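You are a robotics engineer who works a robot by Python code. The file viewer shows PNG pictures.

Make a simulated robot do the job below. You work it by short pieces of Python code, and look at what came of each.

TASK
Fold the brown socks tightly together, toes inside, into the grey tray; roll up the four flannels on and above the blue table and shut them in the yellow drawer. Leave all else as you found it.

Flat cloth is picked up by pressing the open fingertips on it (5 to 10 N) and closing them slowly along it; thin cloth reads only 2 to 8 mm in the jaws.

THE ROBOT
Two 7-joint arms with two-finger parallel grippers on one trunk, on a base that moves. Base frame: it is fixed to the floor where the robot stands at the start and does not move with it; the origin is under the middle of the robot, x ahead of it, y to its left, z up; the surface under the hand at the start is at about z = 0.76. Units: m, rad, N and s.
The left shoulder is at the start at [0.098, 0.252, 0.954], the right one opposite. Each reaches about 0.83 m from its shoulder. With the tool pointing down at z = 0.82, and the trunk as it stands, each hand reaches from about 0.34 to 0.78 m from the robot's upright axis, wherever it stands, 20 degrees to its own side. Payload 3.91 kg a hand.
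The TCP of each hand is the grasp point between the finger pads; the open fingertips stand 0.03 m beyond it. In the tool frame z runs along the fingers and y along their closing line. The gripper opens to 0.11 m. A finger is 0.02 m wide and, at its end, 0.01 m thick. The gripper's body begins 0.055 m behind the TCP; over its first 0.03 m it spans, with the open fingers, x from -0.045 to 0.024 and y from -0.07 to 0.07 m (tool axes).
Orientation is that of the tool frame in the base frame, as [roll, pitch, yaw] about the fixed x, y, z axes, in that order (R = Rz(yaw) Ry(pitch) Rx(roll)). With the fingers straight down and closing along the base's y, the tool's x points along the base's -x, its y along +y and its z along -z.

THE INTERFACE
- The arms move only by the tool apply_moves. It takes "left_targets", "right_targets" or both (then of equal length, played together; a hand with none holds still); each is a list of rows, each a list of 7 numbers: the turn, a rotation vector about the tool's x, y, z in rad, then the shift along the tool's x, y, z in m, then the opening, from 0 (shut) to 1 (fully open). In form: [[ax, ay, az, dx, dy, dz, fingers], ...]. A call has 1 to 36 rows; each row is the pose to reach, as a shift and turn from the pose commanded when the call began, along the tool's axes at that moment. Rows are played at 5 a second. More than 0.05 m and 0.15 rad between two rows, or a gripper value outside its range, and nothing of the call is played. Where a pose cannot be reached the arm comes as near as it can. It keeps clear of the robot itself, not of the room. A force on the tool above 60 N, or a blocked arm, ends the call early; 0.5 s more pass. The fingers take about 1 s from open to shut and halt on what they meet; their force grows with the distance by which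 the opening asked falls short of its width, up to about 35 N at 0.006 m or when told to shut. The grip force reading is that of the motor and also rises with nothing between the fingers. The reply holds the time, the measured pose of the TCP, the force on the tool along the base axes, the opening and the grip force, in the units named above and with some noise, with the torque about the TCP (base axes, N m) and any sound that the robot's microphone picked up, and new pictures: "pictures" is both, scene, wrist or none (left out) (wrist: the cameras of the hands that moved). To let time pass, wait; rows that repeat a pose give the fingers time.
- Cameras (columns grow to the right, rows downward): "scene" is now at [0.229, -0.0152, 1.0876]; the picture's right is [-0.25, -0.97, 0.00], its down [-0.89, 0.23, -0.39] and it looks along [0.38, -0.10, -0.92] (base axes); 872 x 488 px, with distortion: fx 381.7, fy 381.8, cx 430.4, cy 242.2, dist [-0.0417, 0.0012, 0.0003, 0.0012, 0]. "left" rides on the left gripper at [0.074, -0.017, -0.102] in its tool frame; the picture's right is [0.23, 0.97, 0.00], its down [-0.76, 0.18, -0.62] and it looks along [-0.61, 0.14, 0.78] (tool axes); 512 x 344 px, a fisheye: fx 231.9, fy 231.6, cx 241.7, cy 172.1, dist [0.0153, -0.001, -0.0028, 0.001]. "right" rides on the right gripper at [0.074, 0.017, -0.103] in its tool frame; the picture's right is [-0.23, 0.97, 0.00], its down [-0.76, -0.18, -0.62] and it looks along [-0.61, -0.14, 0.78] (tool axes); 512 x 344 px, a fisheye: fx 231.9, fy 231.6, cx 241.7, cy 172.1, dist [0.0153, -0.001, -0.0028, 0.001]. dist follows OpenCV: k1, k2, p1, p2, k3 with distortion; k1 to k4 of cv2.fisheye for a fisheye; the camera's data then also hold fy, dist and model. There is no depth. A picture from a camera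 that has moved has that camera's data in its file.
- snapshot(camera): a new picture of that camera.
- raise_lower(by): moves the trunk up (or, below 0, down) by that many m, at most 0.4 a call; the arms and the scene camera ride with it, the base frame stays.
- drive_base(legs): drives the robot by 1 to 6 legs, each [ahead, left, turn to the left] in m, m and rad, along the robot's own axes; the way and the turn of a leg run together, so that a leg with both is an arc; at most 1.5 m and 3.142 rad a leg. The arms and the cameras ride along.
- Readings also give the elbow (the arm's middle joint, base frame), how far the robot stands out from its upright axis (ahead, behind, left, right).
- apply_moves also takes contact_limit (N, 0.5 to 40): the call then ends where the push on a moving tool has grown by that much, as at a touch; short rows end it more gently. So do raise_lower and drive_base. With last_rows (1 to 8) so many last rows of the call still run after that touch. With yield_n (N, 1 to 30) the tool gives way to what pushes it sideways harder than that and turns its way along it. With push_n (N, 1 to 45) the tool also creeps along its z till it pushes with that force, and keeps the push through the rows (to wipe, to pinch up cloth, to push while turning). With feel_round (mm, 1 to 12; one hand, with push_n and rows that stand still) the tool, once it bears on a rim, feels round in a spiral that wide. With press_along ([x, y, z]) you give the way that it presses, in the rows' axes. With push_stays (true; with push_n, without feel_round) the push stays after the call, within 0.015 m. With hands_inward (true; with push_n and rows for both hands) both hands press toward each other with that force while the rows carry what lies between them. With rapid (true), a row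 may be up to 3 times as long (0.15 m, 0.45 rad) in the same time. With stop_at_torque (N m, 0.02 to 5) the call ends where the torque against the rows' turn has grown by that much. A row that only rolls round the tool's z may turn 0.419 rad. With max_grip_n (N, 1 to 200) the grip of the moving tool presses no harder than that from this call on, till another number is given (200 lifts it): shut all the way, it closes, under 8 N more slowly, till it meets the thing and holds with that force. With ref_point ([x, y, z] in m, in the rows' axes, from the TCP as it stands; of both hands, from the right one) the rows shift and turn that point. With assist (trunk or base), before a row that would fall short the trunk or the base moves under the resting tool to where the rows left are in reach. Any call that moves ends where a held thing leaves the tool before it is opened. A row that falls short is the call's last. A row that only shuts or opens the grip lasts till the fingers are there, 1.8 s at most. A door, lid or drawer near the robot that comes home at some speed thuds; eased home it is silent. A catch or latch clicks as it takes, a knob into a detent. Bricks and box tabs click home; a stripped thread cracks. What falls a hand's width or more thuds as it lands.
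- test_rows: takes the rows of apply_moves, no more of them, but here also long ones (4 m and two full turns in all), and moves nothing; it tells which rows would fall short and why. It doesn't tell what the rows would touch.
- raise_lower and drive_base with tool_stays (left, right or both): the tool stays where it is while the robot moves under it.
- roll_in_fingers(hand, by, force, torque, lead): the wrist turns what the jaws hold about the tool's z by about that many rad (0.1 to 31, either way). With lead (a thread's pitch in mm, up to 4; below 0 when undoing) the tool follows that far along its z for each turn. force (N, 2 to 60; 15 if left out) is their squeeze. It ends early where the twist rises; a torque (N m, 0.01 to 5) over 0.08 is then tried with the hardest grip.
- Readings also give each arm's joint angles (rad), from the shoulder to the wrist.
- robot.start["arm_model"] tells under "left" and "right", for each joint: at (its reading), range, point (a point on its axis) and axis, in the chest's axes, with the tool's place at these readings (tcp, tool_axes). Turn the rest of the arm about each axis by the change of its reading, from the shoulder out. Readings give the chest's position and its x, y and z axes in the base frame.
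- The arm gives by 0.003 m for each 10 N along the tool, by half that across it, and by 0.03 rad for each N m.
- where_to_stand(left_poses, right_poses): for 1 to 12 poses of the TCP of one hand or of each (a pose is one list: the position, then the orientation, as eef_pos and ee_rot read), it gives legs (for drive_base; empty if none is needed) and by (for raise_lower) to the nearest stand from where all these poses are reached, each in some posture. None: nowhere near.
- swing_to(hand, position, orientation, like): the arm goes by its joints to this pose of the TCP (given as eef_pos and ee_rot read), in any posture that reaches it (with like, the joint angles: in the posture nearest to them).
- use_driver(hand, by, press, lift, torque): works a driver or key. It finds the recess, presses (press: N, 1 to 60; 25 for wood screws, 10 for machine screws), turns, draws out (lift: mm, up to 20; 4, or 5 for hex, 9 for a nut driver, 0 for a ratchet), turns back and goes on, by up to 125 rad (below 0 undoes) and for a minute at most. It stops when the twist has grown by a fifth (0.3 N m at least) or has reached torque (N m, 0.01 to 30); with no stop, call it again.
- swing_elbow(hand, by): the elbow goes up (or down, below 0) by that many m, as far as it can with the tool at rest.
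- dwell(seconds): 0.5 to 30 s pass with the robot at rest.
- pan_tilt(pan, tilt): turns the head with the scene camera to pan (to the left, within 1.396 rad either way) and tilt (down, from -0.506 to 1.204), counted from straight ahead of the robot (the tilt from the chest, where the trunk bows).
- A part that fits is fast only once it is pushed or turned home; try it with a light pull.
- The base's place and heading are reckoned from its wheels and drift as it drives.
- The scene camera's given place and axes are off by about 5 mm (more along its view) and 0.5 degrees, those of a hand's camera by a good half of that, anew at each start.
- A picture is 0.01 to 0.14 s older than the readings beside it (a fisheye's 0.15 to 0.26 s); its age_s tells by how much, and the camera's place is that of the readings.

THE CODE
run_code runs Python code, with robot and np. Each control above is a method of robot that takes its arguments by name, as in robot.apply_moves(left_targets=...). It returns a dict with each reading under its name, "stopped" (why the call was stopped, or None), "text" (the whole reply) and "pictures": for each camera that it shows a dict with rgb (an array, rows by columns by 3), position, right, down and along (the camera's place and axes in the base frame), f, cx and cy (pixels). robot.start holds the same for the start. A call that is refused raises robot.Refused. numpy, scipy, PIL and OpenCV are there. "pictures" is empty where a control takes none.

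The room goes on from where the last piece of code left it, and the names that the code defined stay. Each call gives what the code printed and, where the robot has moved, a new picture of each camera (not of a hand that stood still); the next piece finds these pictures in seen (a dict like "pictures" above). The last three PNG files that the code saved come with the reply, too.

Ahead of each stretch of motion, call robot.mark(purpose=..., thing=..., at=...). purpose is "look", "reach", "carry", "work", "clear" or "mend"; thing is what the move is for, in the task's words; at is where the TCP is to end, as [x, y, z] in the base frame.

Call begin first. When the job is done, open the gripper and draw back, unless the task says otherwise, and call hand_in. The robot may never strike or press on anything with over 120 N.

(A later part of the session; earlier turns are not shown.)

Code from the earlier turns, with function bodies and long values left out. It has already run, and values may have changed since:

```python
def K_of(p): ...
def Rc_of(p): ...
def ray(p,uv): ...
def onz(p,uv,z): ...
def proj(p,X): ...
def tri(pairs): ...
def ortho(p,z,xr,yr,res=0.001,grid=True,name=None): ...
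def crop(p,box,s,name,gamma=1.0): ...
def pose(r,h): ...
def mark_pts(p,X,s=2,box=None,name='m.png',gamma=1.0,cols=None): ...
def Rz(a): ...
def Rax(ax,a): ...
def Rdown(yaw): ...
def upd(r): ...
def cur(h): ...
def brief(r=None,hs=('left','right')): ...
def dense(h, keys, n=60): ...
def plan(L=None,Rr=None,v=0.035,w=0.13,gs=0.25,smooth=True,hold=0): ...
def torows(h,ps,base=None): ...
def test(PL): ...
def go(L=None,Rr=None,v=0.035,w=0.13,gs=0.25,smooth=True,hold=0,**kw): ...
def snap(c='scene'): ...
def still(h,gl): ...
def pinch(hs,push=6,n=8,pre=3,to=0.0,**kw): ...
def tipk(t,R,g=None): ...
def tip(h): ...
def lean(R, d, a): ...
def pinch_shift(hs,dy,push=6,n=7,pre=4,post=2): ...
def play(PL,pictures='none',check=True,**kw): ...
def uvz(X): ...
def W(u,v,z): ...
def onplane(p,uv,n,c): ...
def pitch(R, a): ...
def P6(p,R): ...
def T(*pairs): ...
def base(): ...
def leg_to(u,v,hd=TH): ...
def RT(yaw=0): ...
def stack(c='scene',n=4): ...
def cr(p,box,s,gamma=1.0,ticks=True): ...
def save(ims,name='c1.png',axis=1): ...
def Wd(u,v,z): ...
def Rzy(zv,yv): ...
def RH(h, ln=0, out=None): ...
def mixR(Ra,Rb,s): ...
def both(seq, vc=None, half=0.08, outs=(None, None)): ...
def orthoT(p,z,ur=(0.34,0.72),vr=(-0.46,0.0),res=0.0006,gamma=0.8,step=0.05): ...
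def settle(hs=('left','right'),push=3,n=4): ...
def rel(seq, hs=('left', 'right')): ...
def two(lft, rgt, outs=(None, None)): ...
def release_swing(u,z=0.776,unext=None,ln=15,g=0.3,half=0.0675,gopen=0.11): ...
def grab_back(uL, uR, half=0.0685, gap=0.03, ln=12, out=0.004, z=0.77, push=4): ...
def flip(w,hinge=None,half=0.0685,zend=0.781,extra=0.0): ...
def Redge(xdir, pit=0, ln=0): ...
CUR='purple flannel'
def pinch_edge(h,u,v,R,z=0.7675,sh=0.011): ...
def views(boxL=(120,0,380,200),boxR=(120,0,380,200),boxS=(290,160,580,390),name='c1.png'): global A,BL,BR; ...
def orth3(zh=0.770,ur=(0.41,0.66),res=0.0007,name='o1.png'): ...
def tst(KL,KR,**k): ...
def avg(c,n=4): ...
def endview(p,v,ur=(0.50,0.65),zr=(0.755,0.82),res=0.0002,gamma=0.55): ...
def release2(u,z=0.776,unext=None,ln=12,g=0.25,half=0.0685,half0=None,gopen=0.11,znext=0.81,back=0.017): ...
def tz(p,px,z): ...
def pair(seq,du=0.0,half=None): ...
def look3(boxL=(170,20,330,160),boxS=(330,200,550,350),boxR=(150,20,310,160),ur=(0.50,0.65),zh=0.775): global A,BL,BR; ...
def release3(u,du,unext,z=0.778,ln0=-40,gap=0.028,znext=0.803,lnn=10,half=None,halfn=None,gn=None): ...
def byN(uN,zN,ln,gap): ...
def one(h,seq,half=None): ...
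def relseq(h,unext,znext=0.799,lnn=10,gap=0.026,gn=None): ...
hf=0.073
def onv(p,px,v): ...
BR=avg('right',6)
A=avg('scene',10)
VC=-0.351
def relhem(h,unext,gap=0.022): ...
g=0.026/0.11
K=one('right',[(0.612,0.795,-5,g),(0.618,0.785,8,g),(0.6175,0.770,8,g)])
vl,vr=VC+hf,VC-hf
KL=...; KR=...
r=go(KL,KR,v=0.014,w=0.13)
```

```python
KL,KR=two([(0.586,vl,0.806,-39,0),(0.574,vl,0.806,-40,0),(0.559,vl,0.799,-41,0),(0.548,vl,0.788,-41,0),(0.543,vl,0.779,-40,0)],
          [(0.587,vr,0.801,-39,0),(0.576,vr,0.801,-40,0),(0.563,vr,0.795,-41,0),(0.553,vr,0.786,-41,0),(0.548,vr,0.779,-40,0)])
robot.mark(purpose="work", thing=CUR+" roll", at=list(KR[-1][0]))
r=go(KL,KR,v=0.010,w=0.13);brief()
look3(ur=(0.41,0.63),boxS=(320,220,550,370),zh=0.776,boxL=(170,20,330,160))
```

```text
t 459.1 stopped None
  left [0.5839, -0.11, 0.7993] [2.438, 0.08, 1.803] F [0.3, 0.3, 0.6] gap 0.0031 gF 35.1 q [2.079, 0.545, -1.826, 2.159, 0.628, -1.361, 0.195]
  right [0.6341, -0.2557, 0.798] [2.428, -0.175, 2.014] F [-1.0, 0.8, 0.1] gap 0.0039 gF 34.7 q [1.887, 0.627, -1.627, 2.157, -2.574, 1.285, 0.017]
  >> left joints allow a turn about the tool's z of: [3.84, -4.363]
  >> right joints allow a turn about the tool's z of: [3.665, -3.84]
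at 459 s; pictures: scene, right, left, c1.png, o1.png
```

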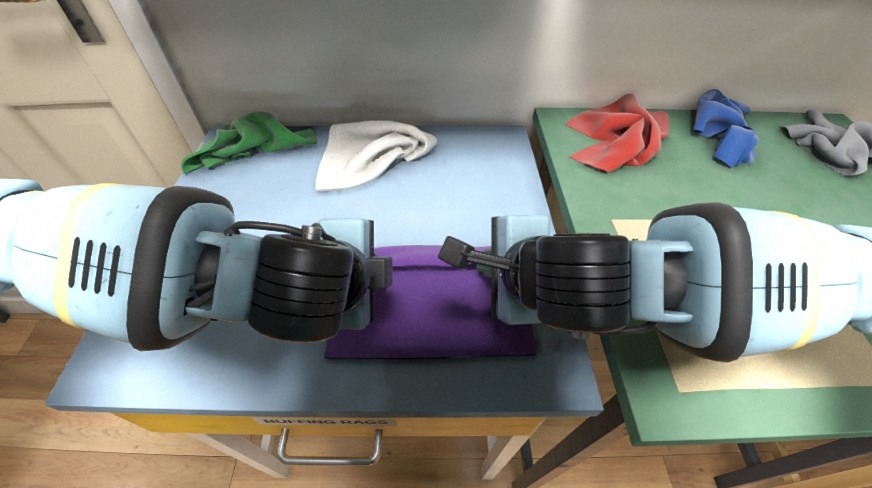

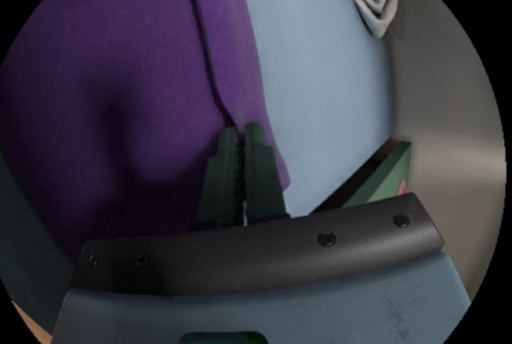

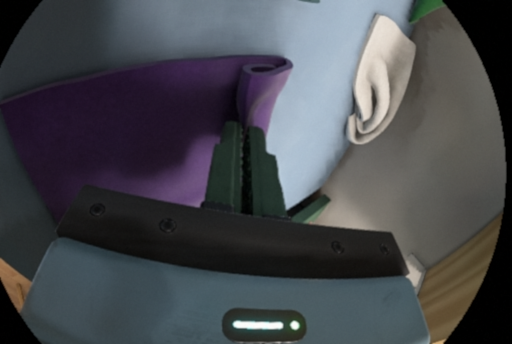

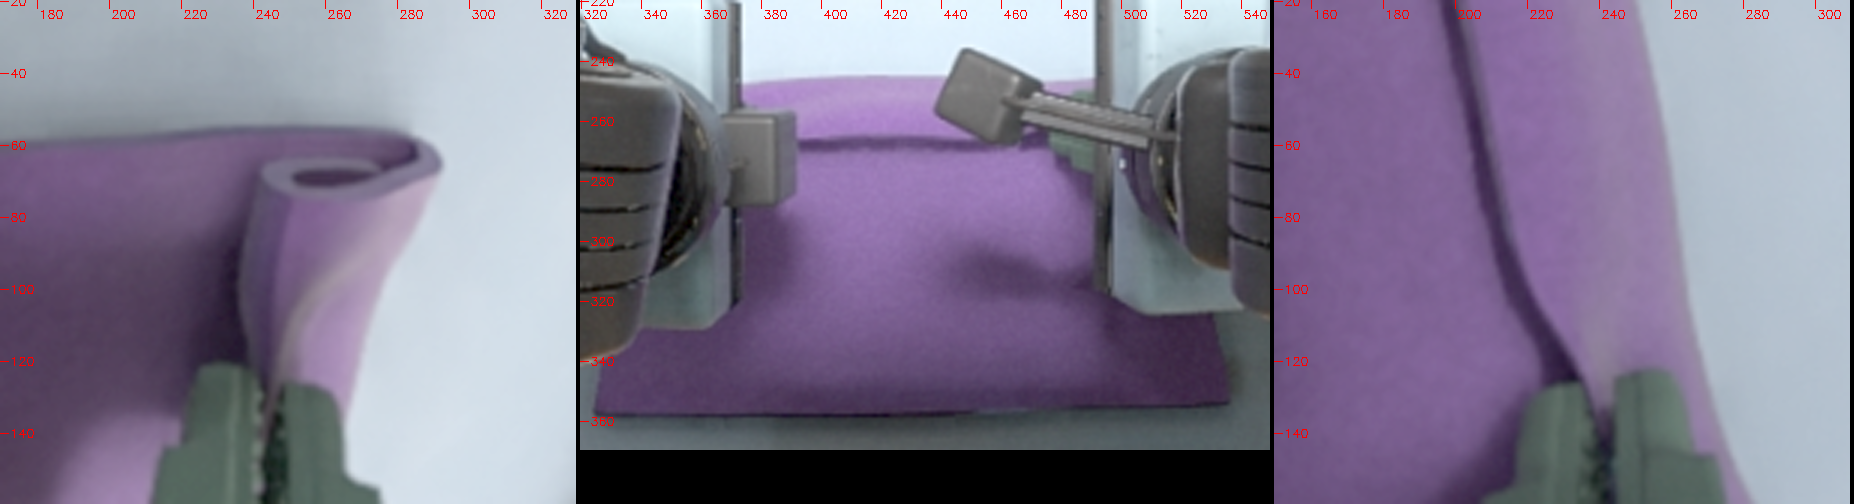

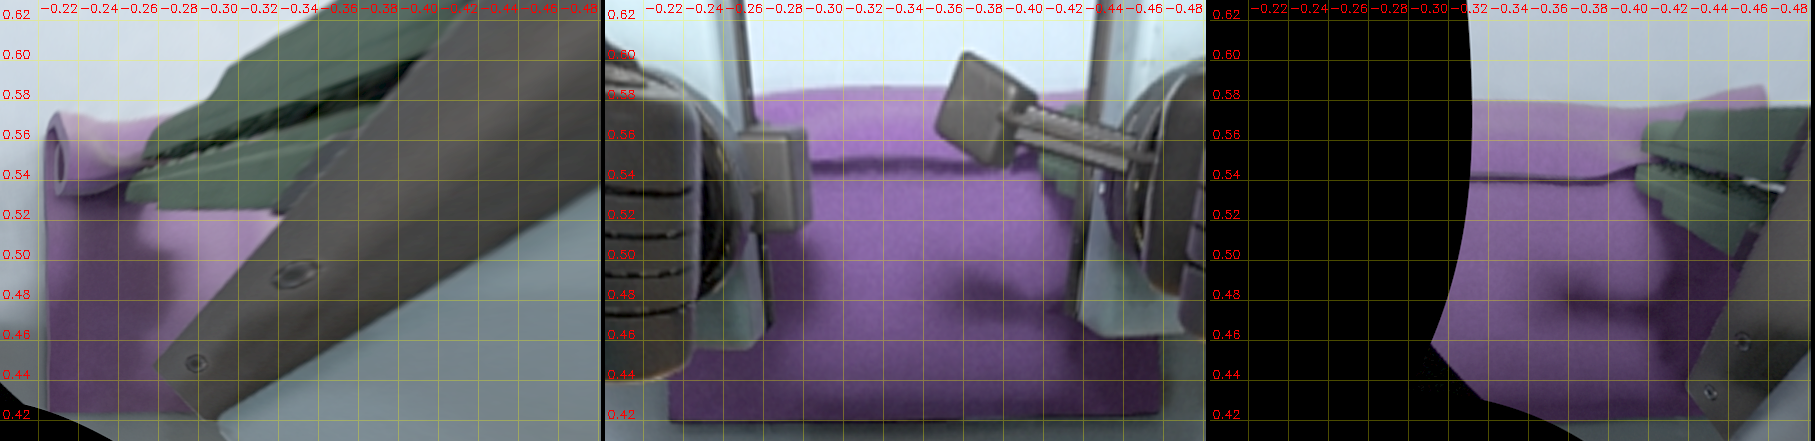

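```python
K=one('left',relseq('left',0.566,znext=0.798,gap=0.026))
robot.mark(purpose="reach", thing=CUR+" roll", at=list(K[0][-1][0]))
r=go(*K,v=0.013,w=0.13,gs=0.055);brief()
look3(boxL=(150,10,310,150),ur=(0.49,0.63),boxS=(320,220,550,370))
```

```text
t 461.9 stopped None
  left [0.6259, -0.0967, 0.8227] [-2.962, 0.108, 1.883] F [0.0, 0.0, -0.1] gap 0.0263 gF 0.1 q [2.117, 0.379, -1.614, 1.403, 1.758, -1.508, -0.55]
  right [0.6341, -0.2556, 0.798] [2.428, -0.175, 2.014] F [-1.0, 0.7, 0.0] gap 0.0039 gF 35.1 q [1.89, 0.627, -1.625, 2.159, -2.573, 1.286, 0.017]
  >> left joints allow a turn about the tool's z of: [2.443, -3.84]
at 462 s; pictures: scene, left, c1.png, o1.png
```

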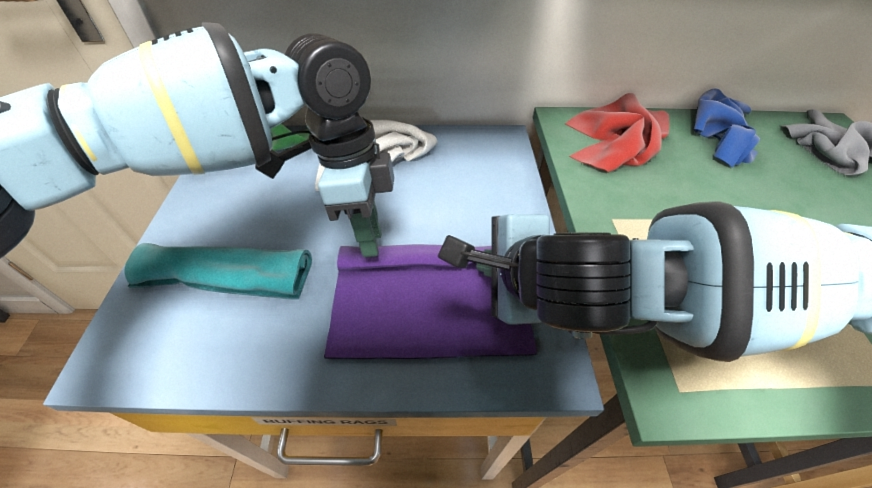

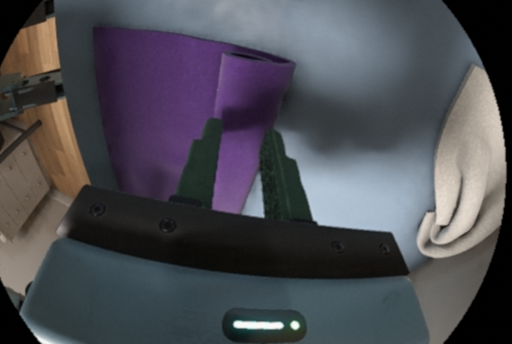

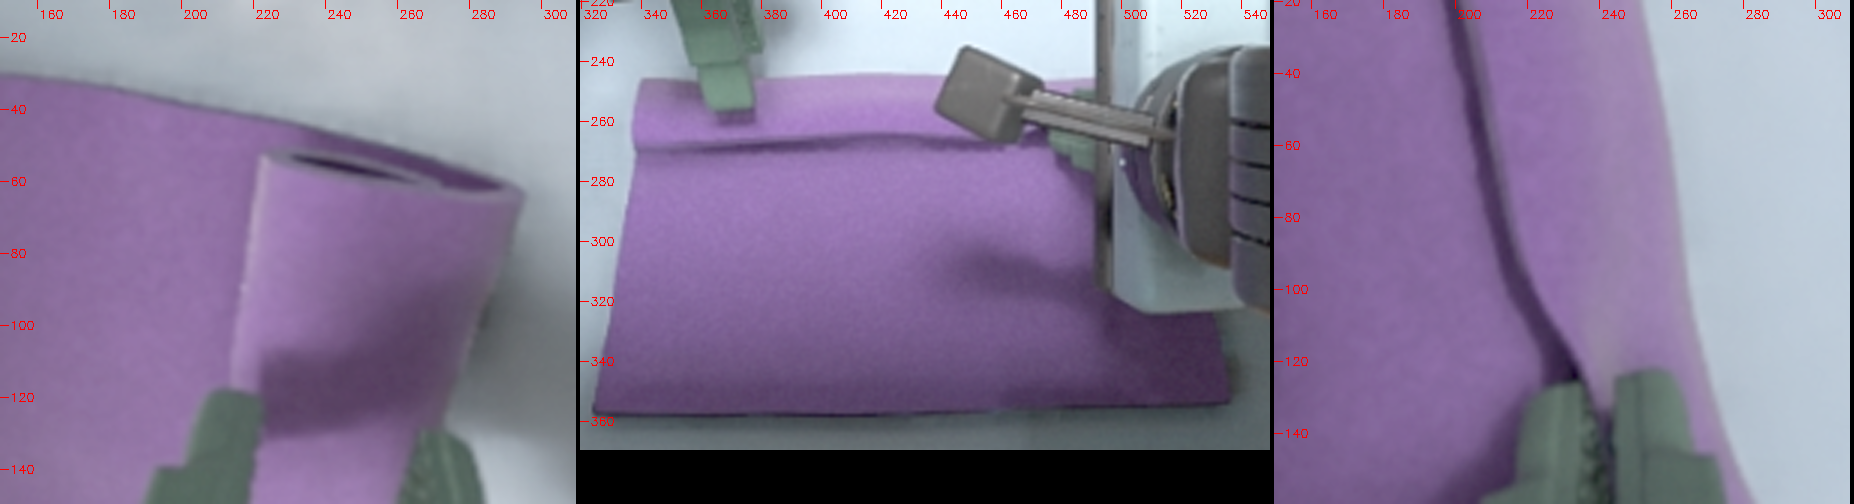

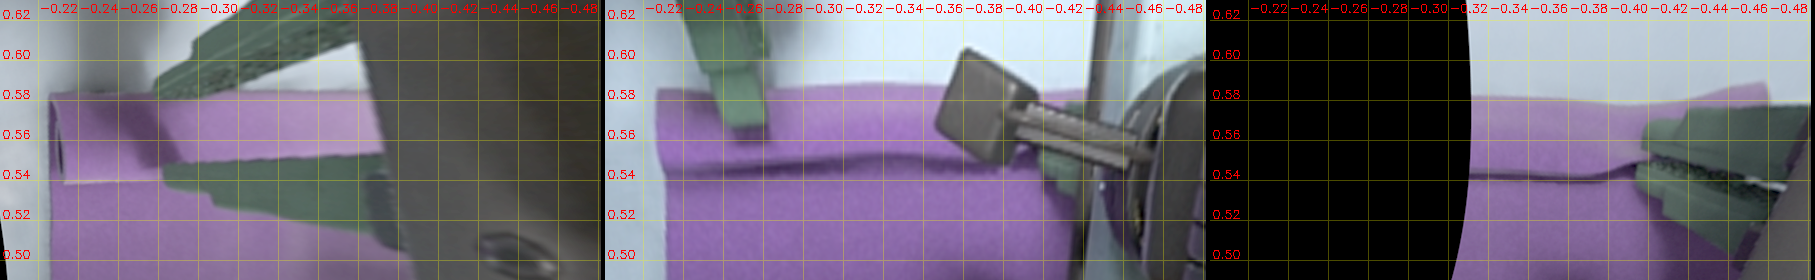

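```python
g=0.028/0.11
sR=relseq('right',0.572,znext=0.798,gap=0.028)+[(0.573,0.774,10,g)]
sL=[(0.567,0.798,10,g),(0.569,0.797,10,g),(0.572,0.794,10,g),(0.574,0.783,10,g),(0.573,0.7745,10,g),(0.573,0.7735,10,g)]
KL=one('left',sL)[0];KR=one('right',sR)[1]
robot.mark(purpose="reach", thing=CUR+" roll", at=list(KR[-1][0]))
go(KL,KR,v=0.013,w=0.13,gs=0.055)
r=pinch_shift(['left','right'],-0.009,push=4,pre=3,n=5,post=2)
print('tips',uvz(tip('left')),uvz(tip('right')),'gaps',r['left_finger_gap'],r['right_finger_gap'])
uh=0.540
KL,KR=pair([(uh+0.022,0.785,3,0),(uh+0.012,0.797,-12,0),(uh-0.004,0.797,-27,0),(uh-0.018,0.787,-39,0),(uh-0.021,0.783,-40,0)],du=0.002)
print(tst(KL,KR,v=0.014,w=0.11))
robot.mark(purpose="work", thing=CUR+" roll", at=list(KR[-1][0]))
r=go(KL,KR,v=0.013,w=0.11);brief()
look3(ur=(0.41,0.60),boxS=(320,230,550,380),zh=0.778,boxL=(170,20,330,160))
```

```text
tips [ 0.5637 -0.278   0.7711] [ 0.5636 -0.4231  0.7712] gaps 0.0039 0.0053
(10, 'every row is in reach')
t 469.9 stopped None
  left [0.5602, -0.1166, 0.8016] [2.437, 0.079, 1.796] F [0.2, 0.3, -0.1] gap 0.0039 gF 35.4 q [2.086, 0.548, -1.84, 2.243, 0.613, -1.415, 0.244]
  right [0.6071, -0.2631, 0.802] [2.431, -0.169, 2.012] F [-1.3, 0.8, 0.0] gap 0.0048 gF 4.4 q [1.906, 0.628, -1.658, 2.25, -2.59, 1.353, 0.086]
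  >> left joints allow a turn about the tool's z of: [4.014, -4.363]
  >> right joints allow a turn about the tool's z of: [3.491, -4.014]
at 470 s; pictures: scene, right, left, c1.png, o1.png
```

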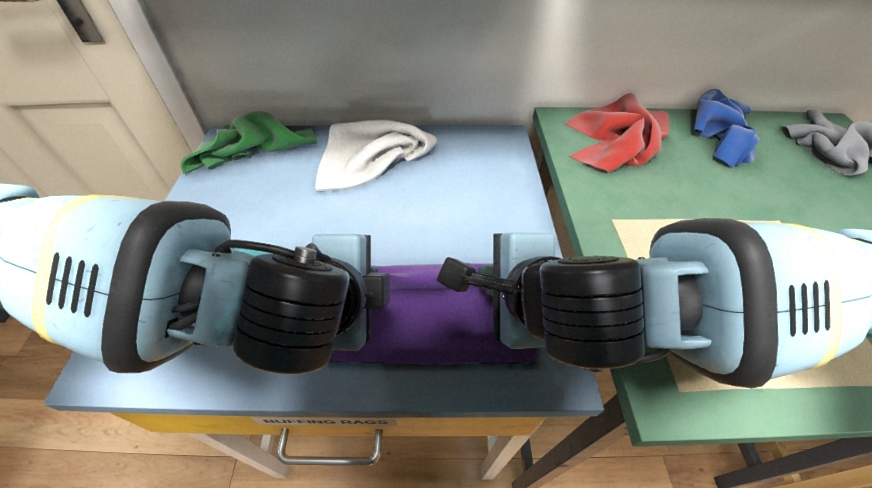

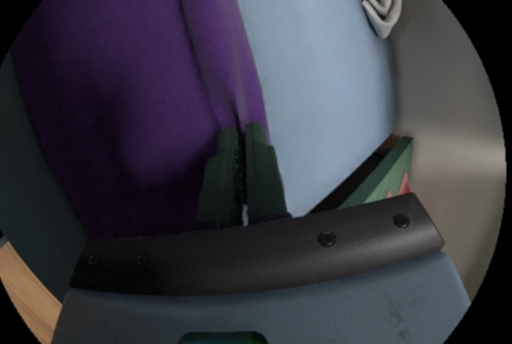

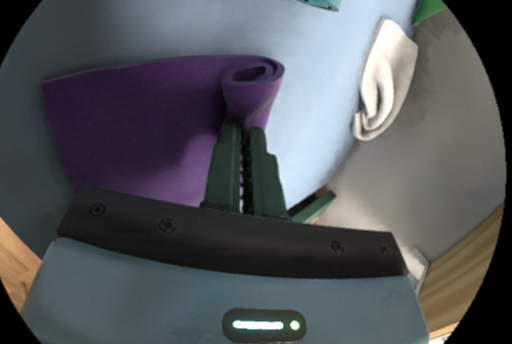

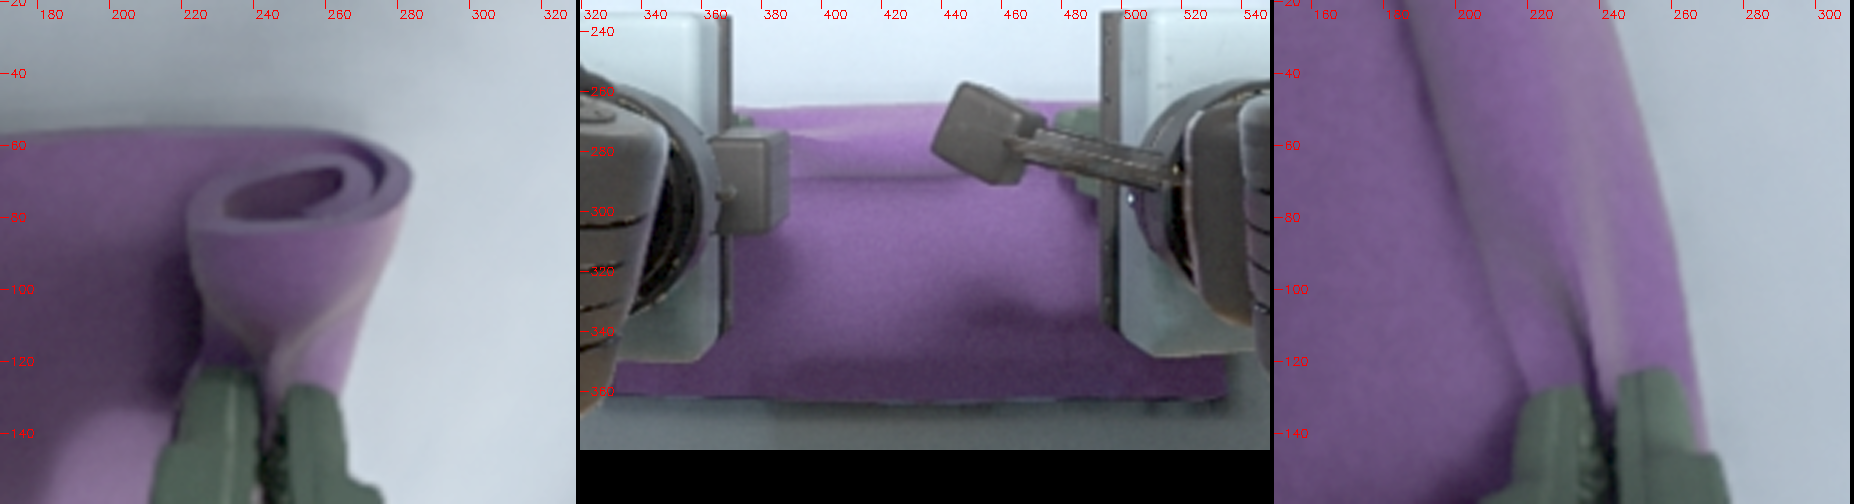

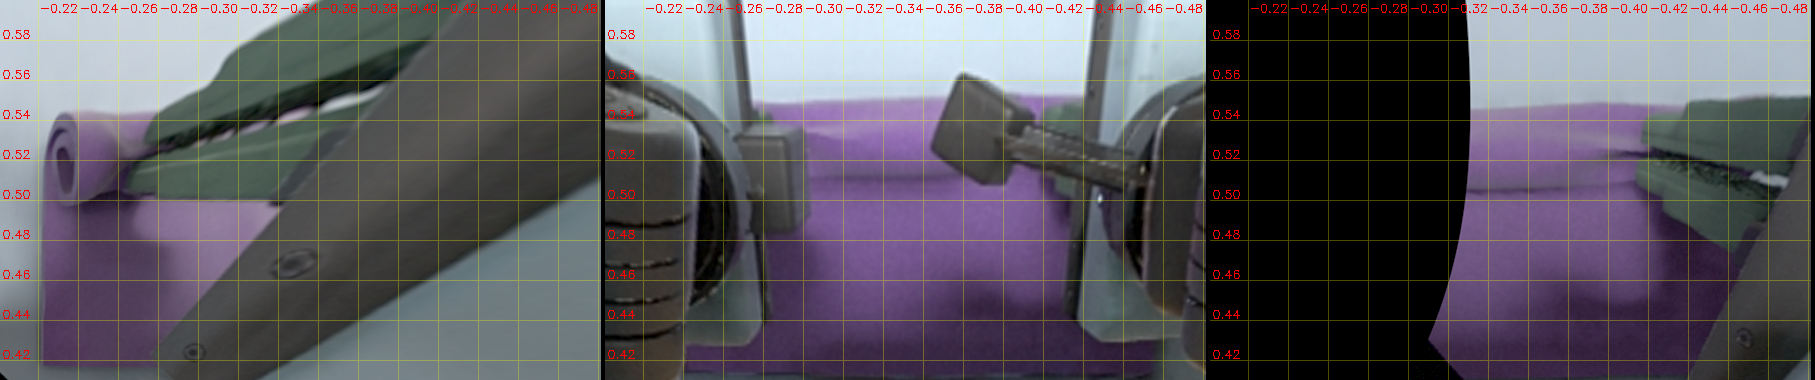

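```python
def relseq2(h,unext,znext=0.805,lnn=10,gap=0.028):
    u,_,z=uvz(tip(h));g=gap/0.11
    return [(u,z+0.001,-38,0.13),(u-0.003,z+0.003,-26,0.19),(u-0.005,z+0.012,-14,g),(u,z+0.024,-4,g),(unext,znext,lnn,g)]
K=one('left',relseq2('left',0.536,znext=0.806))
robot.mark(purpose="reach", thing=CUR+" roll", at=list(K[0][-1][0]))
r=go(*K,v=0.013,w=0.13,gs=0.06);brief()
look3(boxL=(150,10,310,150),ur=(0.46,0.60),boxS=(320,220,550,370),zh=0.778)
```

```text
t 472.2 stopped None
  left [0.5985, -0.1053, 0.8313] [-2.964, 0.103, 1.882] F [0.1, 0.0, 0.2] gap 0.028 gF 0.0 q [2.135, 0.426, -1.621, 1.546, 1.759, -1.497, -0.457]
  right [0.6074, -0.2628, 0.802] [2.431, -0.169, 2.012] F [-1.0, 0.6, 0.3] gap 0.0048 gF 4.3 q [1.902, 0.628, -1.66, 2.246, -2.592, 1.349, 0.086]
  >> left joints allow a turn about the tool's z of: [2.443, -3.491]
at 472 s; pictures: scene, left, c1.png, o1.png
```

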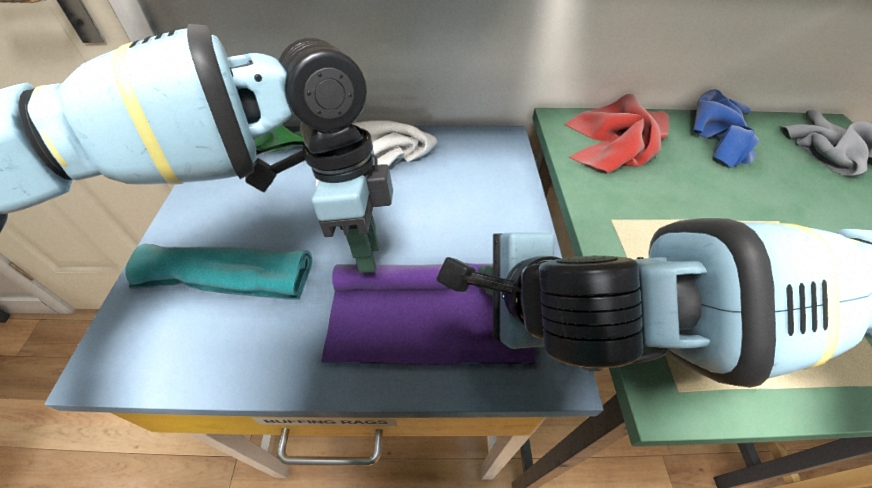

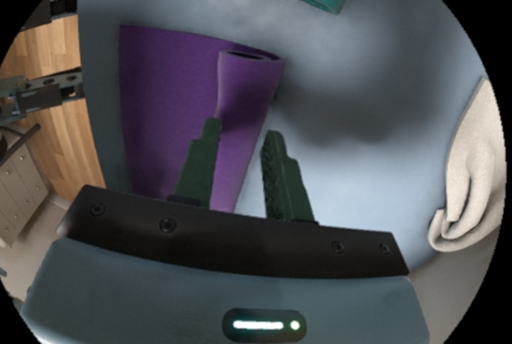

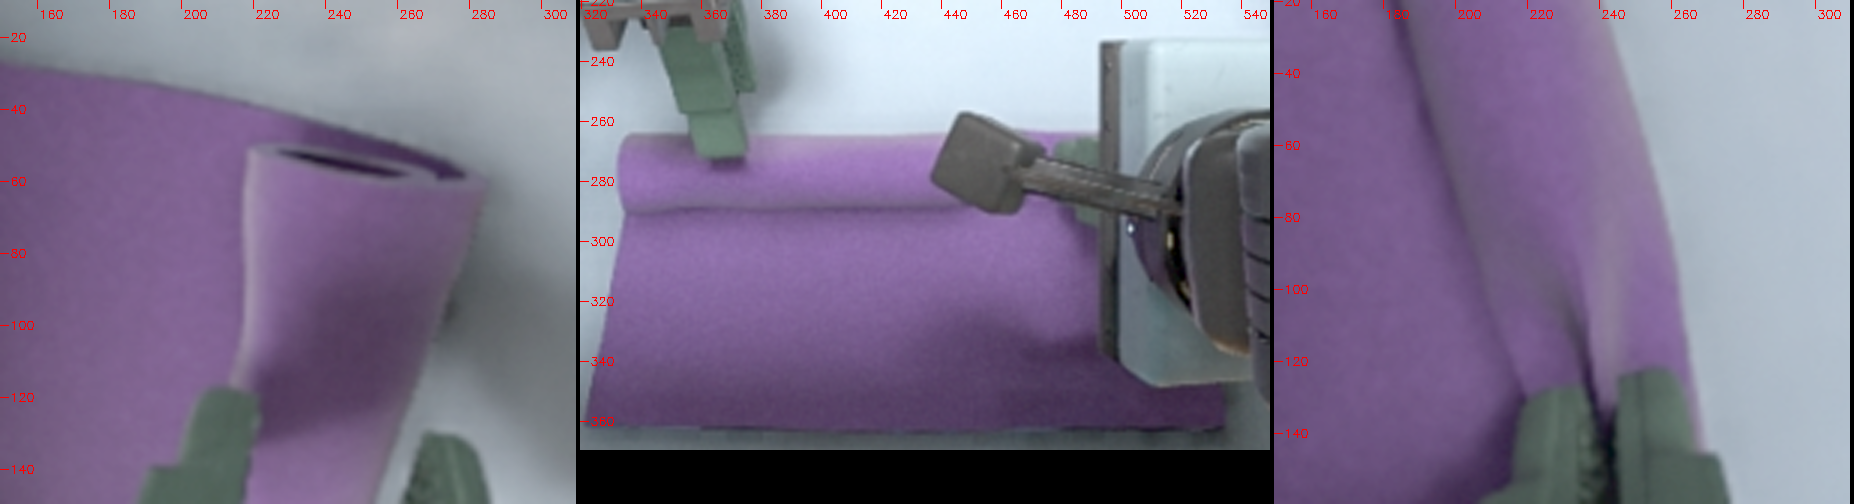

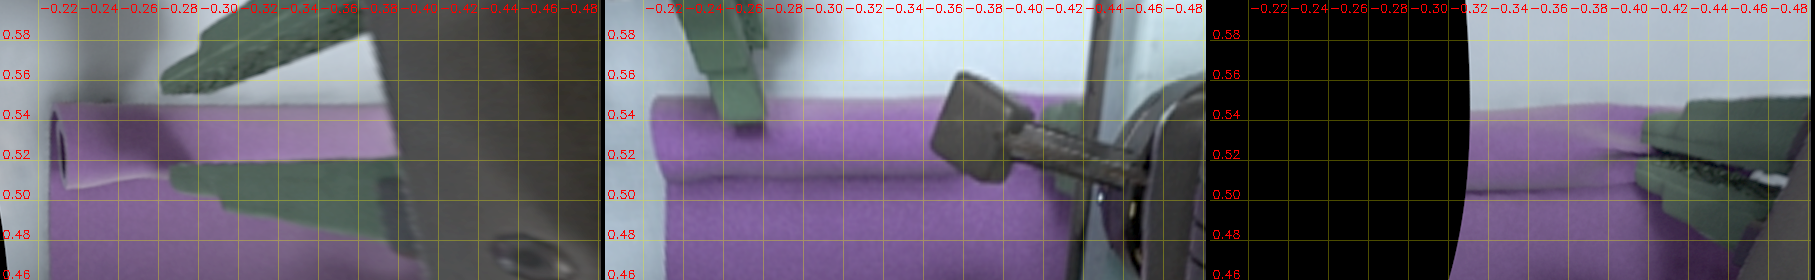

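```python
g=0.028/0.11
K=one('left',[(0.539,0.79,10,g),(0.538,0.7745,10,g)])
robot.mark(purpose="reach", thing=CUR+" roll", at=list(K[0][-1][0]))
go(*K,v=0.013)
r=pinch_shift(['left'],-0.009,push=4,pre=3,n=5,post=2);print(uvz(tip('left')),r['left_finger_gap'])
K=one('right',relseq2('right',0.538,znext=0.806))
robot.mark(purpose="reach", thing=CUR+" roll", at=list(K[1][-1][0]))
r=go(*K,v=0.013,w=0.13,gs=0.06);brief()
look3(boxL=(170,20,330,160),ur=(0.46,0.60),boxS=(320,220,550,370),zh=0.778,boxR=(150,60,310,200))
```

```text
[ 0.5297 -0.2782  0.7751] 0.0081
t 477.7 stopped None
  left [0.5911, -0.1068, 0.8005] [-2.969, 0.105, 1.894] F [1.0, -0.2, 4.4] gap 0.0081 gF 34.3 q [2.08, 0.44, -1.634, 1.58, 1.703, -1.45, -0.431]
  right [0.6449, -0.2524, 0.8314] [-2.963, -0.22, 1.827] F [-0.1, 0.1, 0.0] gap 0.0283 gF 0.0 q [2.014, 0.468, -1.457, 1.571, -1.44, 1.499, -0.463]
  >> right joints allow a turn about the tool's z of: [3.491, -2.443]
at 478 s; pictures: scene, right, left, c1.png, o1.png
```

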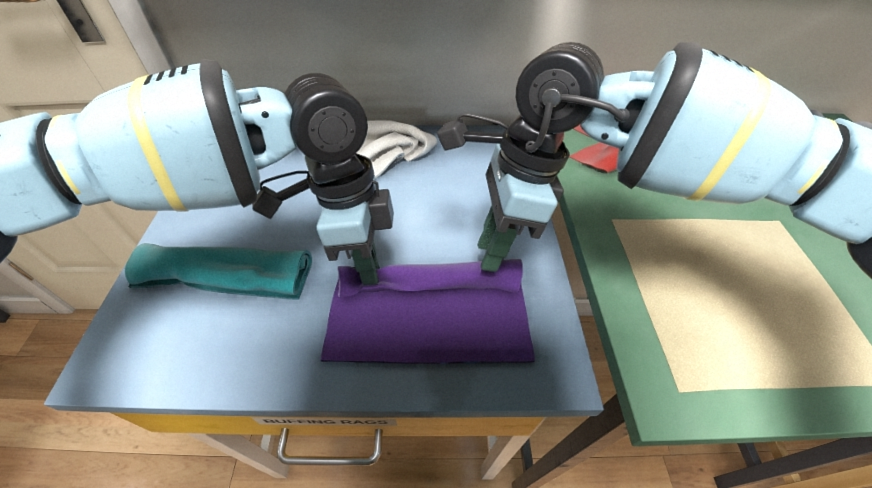

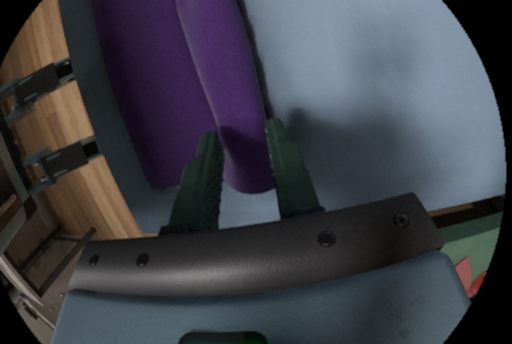

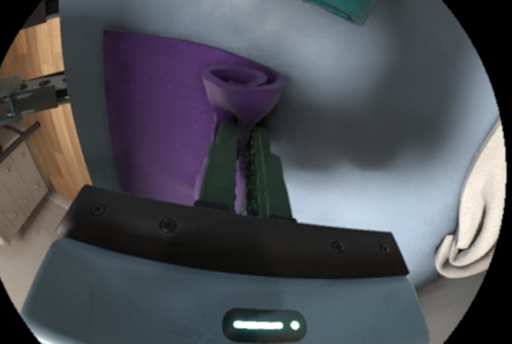

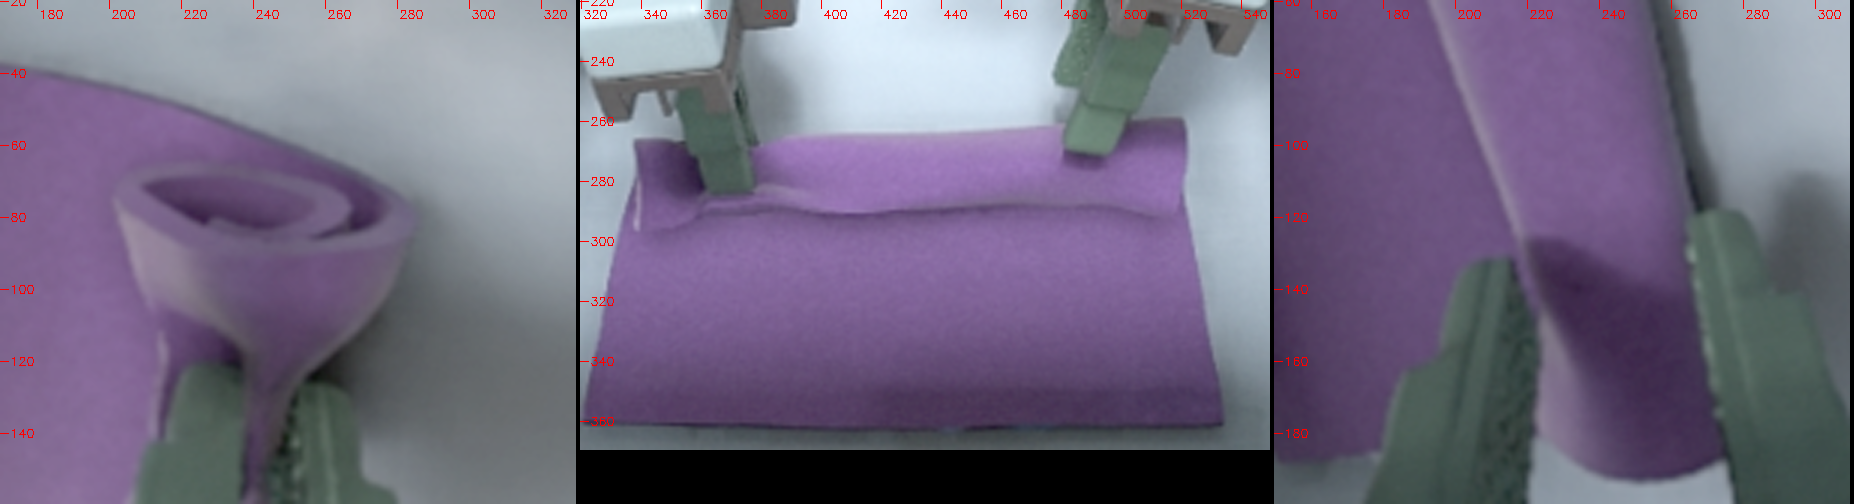

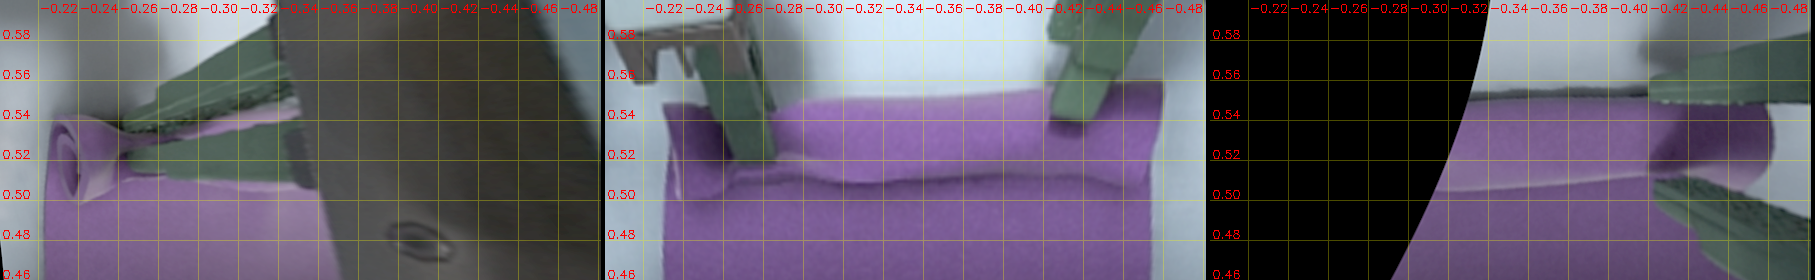

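```python
K=one('right',[(0.542,0.79,10,g),(0.542,0.7755,10,g)])
robot.mark(purpose="reach", thing=CUR+" roll", at=list(K[1][-1][0]))
go(*K,v=0.013)
r=pinch_shift(['right'],-0.009,push=4,pre=3,n=5,post=2);print(uvz(tip('right')),r['right_finger_gap'])
uh=0.508
KL,KR=pair([(uh+0.020,0.788,3,0),(uh+0.010,0.799,-12,0),(uh-0.005,0.799,-27,0),(uh-0.019,0.790,-39,0),(uh-0.023,0.785,-40,0)],du=0.003)
robot.mark(purpose="work", thing=CUR+" roll", at=list(KR[-1][0]))
r=go(KL,KR,v=0.013,w=0.11);brief()
look3(ur=(0.39,0.56),boxS=(320,250,550,400),zh=0.780,boxL=(170,20,330,160))
```

```text
[ 0.5326 -0.4228  0.7755] 0.0084
t 484.4 stopped None
  left [0.5279, -0.1267, 0.8033] [2.445, 0.079, 1.796] F [0.1, -0.1, 0.7] gap 0.0073 gF 31.2 q [2.101, 0.532, -1.869, 2.342, 0.609, -1.487, 0.332]
  right [0.5764, -0.2735, 0.8038] [2.438, -0.17, 2.012] F [-1.2, 0.7, 0.9] gap 0.0073 gF 17.9 q [1.923, 0.628, -1.7, 2.349, -2.608, 1.419, 0.166]
  >> left joints allow a turn about the tool's z of: [4.014, -4.363]
  >> right joints allow a turn about the tool's z of: [3.491, -4.014]
at 485 s; pictures: scene, right, left, c1.png, o1.png
```

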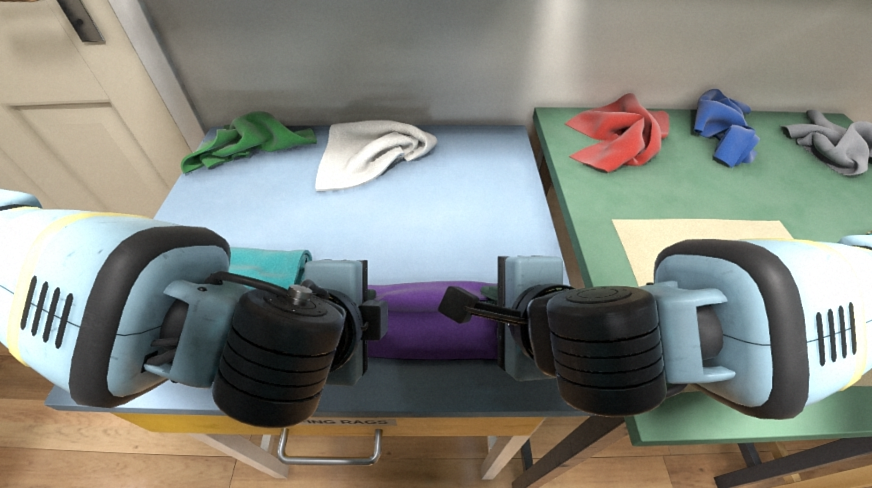

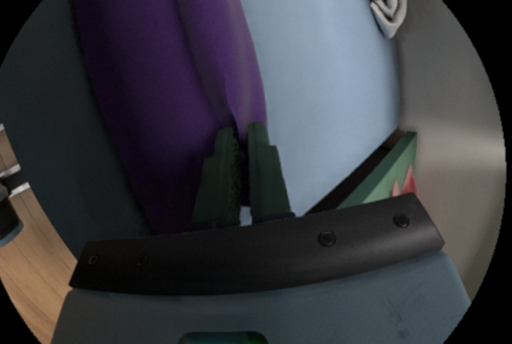

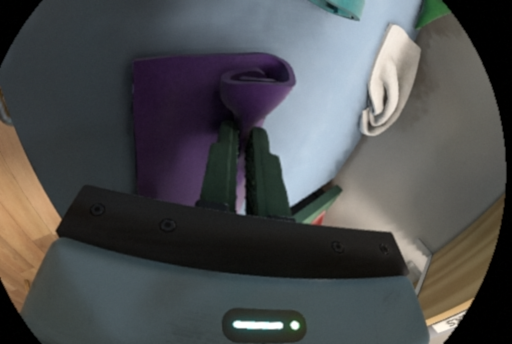

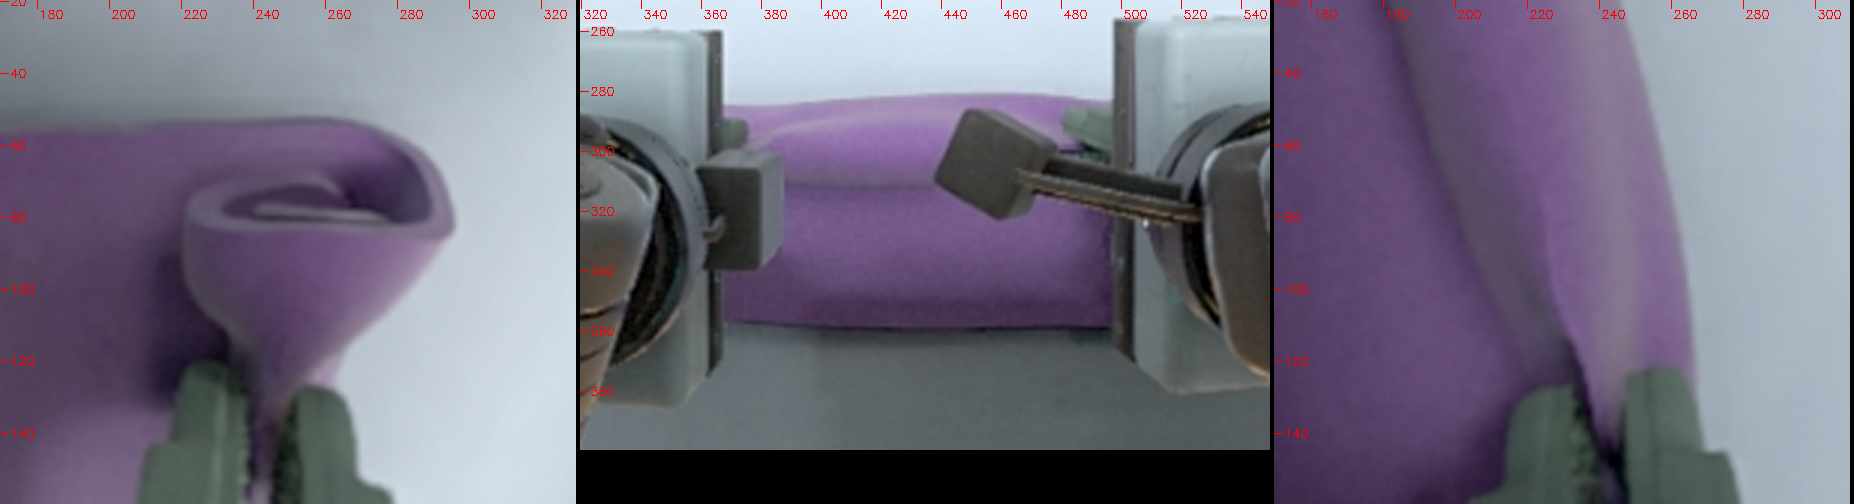

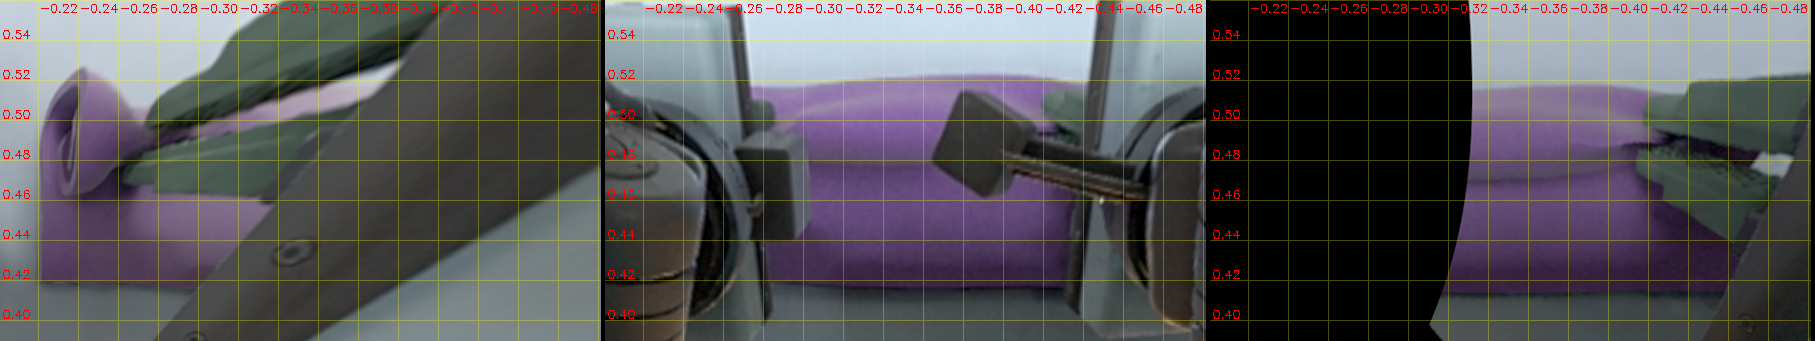

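```python
KL,KR=pair([(0.515,0.786,-40,0),(0.555,0.786,-40,0),(0.552,0.784,-40,0)],du=0.003)
robot.mark(purpose="work", thing=CUR+" roll", at=list(KR[-1][0]))
go(KL,KR,v=0.012)
K=one('left',relseq2('left',0.574,znext=0.810,gap=0.03))
robot.mark(purpose="reach", thing=CUR+" roll", at=list(K[0][-1][0]))
r=go(*K,v=0.013,w=0.13,gs=0.06);brief()
look3(boxL=(150,10,310,150),ur=(0.46,0.62),boxS=(320,220,550,370),zh=0.780)
```

```text
t 489.0 stopped None
  left [0.6339, -0.0939, 0.835] [-2.966, 0.105, 1.887] F [-0.2, 0.2, -0.1] gap 0.0302 gF 0.1 q [2.157, 0.363, -1.642, 1.365, 1.794, -1.508, -0.572]
  right [0.6415, -0.2533, 0.8038] [2.43, -0.169, 2.014] F [-1.4, 0.8, 0.2] gap 0.0073 gF 17.2 q [1.941, 0.62, -1.66, 2.138, -2.539, 1.262, 0.026]
  >> left joints allow a turn about the tool's z of: [2.443, -3.665]
at 489 s; pictures: scene, right, left, c1.png, o1.png
```

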